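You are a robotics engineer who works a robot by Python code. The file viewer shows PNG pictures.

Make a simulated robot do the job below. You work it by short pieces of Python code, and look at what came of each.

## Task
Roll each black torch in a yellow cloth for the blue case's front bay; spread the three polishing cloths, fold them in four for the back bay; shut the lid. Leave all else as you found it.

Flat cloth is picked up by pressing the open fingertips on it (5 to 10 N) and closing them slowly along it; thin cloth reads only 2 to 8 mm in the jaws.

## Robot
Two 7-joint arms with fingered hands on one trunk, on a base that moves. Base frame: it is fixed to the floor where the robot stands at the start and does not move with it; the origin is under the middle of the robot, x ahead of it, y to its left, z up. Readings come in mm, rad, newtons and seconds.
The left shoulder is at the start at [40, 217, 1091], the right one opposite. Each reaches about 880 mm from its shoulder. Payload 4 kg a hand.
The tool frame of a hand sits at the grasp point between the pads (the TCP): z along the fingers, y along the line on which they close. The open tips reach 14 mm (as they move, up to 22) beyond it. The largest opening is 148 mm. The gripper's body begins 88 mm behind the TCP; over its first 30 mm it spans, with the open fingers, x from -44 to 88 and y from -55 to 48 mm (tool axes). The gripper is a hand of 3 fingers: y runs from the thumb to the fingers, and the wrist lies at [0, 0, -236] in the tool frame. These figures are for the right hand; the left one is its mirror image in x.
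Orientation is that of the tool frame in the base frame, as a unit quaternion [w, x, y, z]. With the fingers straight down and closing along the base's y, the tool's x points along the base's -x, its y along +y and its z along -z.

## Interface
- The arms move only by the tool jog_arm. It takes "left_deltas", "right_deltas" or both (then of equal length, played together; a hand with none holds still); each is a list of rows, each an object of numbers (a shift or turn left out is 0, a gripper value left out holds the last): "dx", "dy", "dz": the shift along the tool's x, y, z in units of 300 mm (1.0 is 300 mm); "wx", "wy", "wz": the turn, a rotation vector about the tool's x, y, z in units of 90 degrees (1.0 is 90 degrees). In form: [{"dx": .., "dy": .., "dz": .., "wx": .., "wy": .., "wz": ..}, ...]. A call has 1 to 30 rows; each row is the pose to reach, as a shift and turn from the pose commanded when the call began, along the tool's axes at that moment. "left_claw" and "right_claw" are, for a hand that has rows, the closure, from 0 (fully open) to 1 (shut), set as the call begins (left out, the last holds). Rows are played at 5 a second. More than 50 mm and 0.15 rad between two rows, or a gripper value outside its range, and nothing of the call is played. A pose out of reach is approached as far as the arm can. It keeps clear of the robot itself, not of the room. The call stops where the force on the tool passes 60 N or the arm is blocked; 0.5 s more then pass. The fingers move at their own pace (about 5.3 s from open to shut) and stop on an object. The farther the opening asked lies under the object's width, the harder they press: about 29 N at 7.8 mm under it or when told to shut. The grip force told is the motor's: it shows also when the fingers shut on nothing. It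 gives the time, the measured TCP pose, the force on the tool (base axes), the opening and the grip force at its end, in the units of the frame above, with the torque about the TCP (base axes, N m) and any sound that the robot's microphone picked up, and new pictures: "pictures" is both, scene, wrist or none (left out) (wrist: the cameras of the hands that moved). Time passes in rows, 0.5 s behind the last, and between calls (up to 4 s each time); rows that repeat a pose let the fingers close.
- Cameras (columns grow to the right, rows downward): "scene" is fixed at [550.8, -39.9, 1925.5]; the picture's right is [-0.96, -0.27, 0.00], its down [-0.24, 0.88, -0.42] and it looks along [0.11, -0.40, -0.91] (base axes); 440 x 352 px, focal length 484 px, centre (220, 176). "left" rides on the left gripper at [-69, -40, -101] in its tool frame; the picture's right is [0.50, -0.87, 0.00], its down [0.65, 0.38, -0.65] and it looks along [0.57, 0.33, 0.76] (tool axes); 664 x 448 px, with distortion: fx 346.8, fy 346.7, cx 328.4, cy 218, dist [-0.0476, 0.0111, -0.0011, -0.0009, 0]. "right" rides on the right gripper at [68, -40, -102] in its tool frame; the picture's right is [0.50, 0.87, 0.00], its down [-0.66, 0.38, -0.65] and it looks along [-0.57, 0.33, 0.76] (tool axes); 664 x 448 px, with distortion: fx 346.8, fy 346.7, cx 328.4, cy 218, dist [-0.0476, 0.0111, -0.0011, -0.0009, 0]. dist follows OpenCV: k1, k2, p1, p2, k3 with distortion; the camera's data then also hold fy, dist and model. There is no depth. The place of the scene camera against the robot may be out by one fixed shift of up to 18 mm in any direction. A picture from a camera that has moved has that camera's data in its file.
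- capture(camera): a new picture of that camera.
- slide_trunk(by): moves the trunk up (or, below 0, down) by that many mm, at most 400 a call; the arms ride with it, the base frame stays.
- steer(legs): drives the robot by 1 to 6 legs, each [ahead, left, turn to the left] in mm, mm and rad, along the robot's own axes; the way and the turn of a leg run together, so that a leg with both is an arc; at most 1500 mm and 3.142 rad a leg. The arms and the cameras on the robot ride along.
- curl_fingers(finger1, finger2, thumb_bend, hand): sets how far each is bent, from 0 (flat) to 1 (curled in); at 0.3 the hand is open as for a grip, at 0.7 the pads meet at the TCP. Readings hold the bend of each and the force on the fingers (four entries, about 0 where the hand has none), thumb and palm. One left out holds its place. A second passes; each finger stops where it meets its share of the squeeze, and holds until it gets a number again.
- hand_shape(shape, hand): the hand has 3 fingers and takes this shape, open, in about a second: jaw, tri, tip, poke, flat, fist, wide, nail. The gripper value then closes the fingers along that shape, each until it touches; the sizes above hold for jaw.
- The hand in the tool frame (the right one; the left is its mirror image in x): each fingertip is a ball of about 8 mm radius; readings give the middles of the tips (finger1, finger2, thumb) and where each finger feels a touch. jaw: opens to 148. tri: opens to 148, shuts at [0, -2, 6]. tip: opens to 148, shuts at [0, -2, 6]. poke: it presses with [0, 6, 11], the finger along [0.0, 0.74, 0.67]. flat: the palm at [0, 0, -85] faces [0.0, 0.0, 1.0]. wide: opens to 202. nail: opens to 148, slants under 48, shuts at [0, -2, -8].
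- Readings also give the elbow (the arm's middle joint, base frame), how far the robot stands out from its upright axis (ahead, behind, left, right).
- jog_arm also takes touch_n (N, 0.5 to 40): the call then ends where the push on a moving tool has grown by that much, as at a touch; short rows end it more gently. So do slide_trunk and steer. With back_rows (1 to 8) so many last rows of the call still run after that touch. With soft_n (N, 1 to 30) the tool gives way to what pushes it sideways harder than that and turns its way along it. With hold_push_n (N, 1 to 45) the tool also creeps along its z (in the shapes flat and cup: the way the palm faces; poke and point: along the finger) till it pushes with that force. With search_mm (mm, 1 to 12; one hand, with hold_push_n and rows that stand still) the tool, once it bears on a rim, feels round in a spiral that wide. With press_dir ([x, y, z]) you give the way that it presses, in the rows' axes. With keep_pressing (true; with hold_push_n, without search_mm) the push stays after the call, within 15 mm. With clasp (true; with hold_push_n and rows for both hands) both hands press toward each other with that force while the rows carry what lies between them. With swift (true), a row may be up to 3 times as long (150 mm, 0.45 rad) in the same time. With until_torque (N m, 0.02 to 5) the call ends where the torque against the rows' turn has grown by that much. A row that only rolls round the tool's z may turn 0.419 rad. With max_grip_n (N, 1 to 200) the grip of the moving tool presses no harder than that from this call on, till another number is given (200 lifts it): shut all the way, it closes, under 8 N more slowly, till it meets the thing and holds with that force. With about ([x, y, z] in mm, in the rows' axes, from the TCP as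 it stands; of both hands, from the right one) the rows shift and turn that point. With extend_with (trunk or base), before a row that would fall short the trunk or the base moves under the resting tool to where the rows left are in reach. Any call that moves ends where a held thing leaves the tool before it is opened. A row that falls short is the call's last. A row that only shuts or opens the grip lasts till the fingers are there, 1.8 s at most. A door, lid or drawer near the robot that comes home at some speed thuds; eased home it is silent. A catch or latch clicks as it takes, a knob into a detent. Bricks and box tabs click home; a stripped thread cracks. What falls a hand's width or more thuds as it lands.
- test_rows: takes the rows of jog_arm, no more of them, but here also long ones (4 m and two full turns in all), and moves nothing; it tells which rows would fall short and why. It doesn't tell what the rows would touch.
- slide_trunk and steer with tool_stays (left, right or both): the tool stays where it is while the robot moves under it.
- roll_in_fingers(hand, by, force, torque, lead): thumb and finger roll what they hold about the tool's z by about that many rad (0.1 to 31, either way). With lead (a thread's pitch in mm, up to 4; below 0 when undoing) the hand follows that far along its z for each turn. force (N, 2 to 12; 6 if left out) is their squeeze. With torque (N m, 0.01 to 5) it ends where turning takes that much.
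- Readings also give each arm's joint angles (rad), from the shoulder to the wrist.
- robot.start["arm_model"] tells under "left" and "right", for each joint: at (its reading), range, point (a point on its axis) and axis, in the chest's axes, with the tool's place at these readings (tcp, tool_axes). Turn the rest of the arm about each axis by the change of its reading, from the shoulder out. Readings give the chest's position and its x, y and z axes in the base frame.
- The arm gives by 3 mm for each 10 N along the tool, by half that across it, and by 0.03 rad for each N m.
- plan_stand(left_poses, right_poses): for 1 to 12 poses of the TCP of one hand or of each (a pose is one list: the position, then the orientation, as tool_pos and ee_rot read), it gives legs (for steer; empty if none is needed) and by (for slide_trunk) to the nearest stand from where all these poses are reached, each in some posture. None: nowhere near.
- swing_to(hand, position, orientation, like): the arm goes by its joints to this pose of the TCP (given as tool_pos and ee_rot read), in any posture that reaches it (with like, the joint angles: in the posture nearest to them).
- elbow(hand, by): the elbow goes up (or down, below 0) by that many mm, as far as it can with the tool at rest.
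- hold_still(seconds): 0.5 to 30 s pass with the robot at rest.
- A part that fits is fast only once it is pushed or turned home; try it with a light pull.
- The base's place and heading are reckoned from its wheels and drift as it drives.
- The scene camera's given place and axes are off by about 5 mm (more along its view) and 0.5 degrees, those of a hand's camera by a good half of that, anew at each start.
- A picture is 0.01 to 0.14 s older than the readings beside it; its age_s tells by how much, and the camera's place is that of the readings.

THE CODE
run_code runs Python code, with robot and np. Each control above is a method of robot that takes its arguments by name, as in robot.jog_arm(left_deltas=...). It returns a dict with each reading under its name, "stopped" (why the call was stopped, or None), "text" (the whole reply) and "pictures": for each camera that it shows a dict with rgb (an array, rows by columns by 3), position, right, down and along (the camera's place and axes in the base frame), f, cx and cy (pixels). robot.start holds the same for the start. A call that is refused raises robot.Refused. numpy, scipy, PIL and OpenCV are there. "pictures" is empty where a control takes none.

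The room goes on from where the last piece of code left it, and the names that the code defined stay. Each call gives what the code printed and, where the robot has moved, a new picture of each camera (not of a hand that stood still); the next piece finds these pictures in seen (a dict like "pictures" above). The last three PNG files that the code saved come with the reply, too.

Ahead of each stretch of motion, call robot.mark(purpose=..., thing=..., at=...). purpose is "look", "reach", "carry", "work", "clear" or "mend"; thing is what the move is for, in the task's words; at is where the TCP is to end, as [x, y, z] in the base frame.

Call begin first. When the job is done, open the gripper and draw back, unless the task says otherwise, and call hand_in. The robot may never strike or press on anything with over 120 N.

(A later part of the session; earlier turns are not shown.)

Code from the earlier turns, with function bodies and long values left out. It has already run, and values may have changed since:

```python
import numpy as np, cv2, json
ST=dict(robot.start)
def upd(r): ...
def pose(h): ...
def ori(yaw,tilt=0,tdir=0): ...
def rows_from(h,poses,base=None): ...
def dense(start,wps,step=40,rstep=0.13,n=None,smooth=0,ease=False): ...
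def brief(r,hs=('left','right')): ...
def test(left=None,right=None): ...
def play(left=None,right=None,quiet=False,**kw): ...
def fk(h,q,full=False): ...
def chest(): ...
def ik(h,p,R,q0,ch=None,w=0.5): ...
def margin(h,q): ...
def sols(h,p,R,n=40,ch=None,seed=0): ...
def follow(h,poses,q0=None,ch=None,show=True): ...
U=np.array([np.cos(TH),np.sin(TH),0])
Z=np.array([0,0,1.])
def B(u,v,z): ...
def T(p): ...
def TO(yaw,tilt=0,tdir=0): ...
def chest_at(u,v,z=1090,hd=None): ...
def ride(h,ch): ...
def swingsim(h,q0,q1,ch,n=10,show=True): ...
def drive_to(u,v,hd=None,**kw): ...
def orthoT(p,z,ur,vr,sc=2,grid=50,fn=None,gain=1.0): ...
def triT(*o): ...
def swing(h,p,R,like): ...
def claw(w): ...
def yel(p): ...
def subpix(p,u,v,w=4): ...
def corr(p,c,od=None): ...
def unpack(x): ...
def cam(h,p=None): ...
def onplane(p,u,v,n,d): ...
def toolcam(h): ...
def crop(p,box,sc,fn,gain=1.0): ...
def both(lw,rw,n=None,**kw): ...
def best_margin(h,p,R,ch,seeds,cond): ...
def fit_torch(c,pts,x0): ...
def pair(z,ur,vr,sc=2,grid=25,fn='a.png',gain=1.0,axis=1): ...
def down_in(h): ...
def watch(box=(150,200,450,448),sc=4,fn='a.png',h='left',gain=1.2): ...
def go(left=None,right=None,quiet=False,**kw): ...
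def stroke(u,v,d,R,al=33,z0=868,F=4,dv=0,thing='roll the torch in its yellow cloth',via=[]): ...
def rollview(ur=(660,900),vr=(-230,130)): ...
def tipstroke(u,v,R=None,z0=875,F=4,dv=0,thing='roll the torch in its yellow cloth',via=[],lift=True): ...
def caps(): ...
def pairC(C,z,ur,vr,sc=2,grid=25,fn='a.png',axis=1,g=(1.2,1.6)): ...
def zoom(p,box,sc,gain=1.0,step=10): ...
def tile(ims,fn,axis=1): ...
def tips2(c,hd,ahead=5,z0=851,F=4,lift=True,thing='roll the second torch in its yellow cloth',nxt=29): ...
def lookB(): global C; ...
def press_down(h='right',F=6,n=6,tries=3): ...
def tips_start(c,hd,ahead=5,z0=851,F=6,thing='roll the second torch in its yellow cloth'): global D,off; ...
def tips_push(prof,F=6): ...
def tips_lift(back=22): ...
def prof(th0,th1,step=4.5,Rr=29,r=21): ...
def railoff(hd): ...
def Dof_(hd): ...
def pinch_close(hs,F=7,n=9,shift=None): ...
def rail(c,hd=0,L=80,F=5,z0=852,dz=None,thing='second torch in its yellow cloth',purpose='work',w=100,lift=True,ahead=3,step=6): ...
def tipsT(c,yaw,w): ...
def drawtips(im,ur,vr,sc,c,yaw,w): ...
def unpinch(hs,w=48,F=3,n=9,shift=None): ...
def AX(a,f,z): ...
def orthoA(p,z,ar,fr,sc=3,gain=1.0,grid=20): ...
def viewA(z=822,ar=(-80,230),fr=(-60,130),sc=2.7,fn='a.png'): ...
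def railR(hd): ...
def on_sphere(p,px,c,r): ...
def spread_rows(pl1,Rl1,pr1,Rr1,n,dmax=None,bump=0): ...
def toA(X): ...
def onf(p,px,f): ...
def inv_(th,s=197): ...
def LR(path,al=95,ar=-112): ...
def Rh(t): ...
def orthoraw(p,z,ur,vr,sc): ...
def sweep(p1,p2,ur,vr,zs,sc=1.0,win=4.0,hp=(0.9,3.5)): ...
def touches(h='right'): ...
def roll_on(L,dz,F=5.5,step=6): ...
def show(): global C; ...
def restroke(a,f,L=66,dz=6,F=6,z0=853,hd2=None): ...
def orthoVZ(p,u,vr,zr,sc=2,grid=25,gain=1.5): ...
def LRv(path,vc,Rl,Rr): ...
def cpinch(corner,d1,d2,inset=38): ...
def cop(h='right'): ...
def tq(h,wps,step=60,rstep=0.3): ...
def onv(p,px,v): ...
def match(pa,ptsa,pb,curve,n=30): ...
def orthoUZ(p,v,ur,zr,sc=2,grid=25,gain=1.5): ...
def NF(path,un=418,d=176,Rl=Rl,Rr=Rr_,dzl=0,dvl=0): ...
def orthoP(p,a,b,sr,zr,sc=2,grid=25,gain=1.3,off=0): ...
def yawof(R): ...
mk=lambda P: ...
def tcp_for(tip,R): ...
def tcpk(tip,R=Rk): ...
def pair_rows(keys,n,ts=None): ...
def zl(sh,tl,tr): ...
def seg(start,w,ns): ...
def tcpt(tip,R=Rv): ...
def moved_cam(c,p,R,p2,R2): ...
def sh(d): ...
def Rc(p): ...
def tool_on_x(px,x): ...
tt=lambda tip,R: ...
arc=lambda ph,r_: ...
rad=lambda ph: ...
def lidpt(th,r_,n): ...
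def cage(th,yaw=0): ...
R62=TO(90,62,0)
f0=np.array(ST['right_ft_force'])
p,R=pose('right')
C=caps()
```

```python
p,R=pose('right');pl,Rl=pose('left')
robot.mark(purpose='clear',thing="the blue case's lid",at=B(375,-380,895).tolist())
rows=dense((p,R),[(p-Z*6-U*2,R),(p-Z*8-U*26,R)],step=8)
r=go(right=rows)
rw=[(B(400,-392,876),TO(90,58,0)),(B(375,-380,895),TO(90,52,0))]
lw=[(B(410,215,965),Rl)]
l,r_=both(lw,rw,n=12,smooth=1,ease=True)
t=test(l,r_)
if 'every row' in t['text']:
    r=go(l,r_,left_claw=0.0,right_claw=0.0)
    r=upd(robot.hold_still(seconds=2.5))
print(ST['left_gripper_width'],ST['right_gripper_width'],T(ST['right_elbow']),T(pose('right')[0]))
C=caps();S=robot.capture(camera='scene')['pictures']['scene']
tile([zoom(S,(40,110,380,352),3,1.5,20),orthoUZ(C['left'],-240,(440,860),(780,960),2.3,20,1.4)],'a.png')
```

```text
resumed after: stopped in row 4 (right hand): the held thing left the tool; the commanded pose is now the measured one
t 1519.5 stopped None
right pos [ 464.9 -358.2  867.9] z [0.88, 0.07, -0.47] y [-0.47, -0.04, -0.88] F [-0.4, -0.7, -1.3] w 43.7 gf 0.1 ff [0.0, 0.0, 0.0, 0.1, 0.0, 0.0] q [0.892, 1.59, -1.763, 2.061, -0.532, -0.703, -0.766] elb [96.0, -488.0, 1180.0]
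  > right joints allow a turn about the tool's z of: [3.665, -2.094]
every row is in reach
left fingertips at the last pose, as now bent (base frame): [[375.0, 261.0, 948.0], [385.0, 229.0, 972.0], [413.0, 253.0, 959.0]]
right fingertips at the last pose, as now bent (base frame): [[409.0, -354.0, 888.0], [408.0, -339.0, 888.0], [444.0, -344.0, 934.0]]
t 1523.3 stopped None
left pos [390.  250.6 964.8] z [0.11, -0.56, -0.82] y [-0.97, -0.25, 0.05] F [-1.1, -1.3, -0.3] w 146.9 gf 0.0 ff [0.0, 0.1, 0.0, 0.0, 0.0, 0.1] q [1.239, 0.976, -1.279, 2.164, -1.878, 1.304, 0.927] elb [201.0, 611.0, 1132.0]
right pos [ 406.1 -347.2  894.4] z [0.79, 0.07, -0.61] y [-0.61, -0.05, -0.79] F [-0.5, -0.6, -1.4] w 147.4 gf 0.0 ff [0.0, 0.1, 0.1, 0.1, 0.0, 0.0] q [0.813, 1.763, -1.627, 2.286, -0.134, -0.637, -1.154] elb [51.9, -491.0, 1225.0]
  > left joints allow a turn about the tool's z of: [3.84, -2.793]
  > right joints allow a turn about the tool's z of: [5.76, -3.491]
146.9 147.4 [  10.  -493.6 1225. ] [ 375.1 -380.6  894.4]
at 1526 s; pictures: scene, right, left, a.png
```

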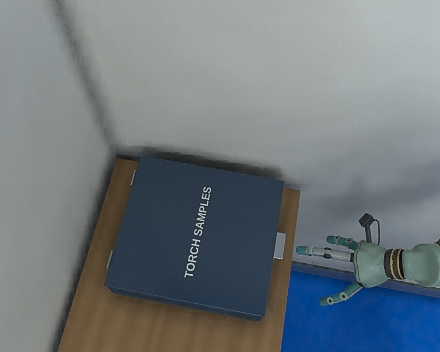

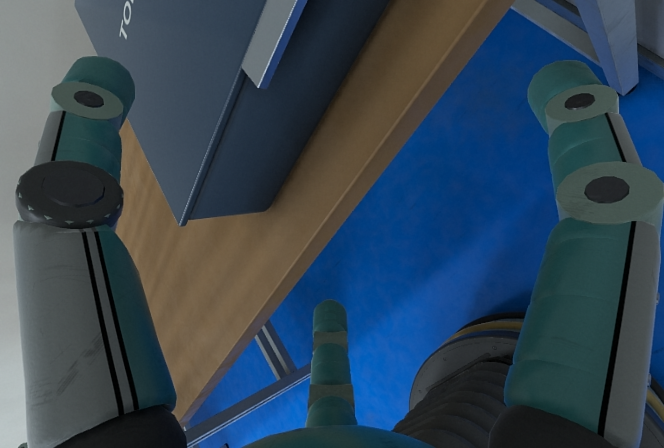

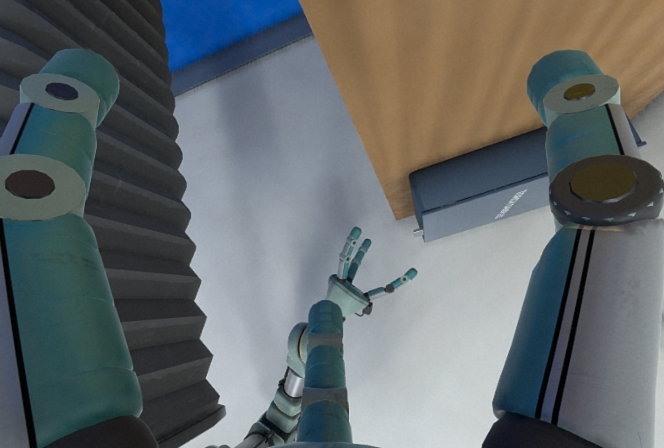

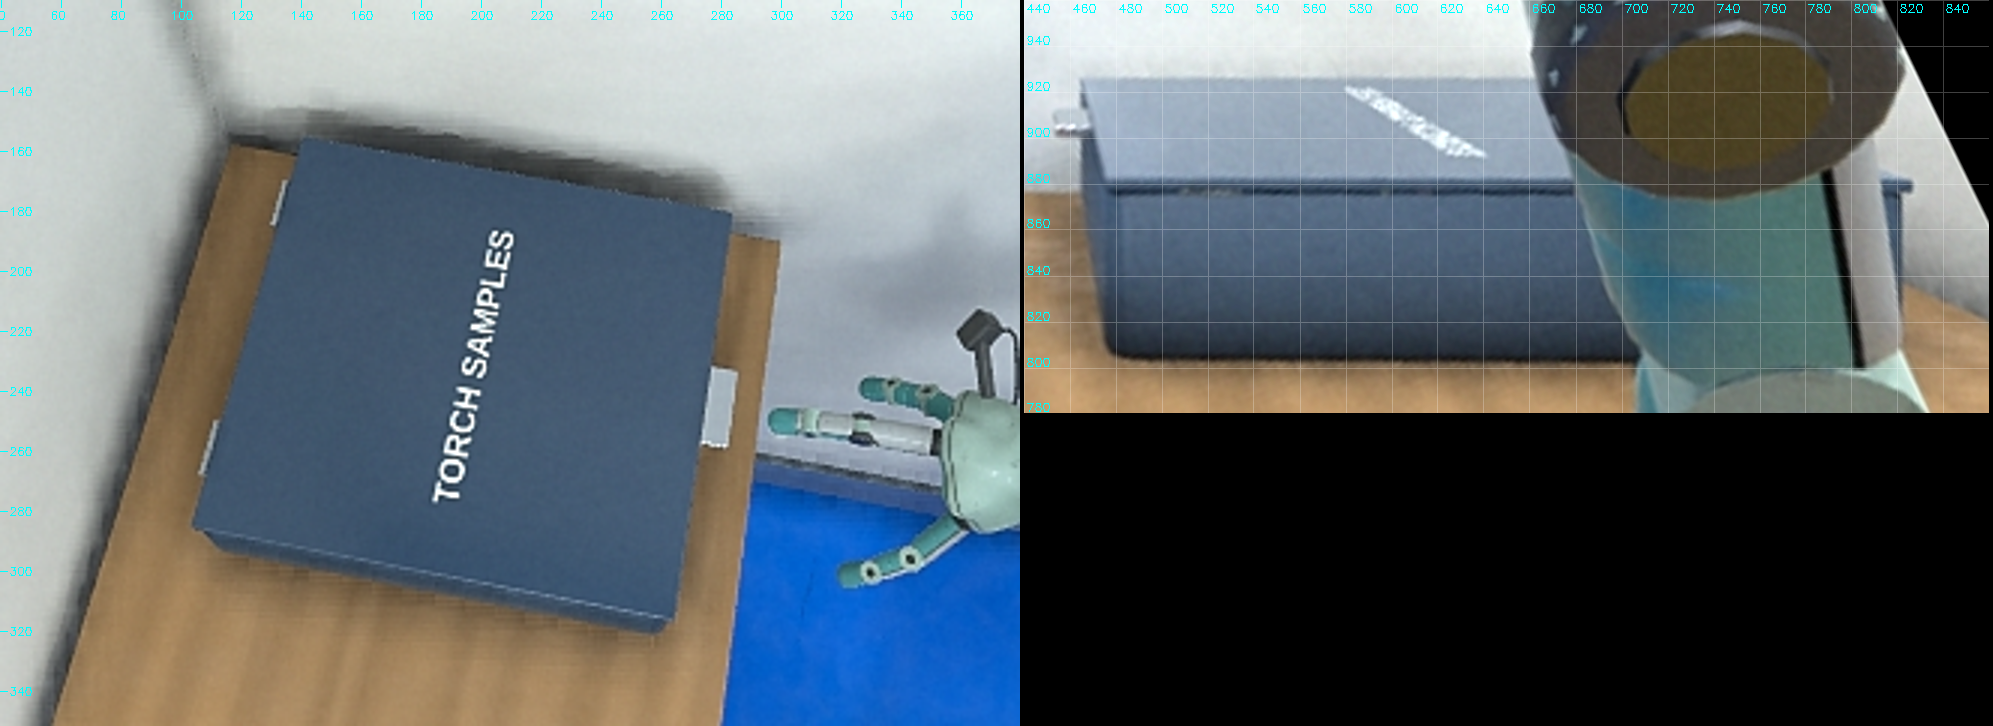

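Request:
hand_in()

```text
Handed in.
```

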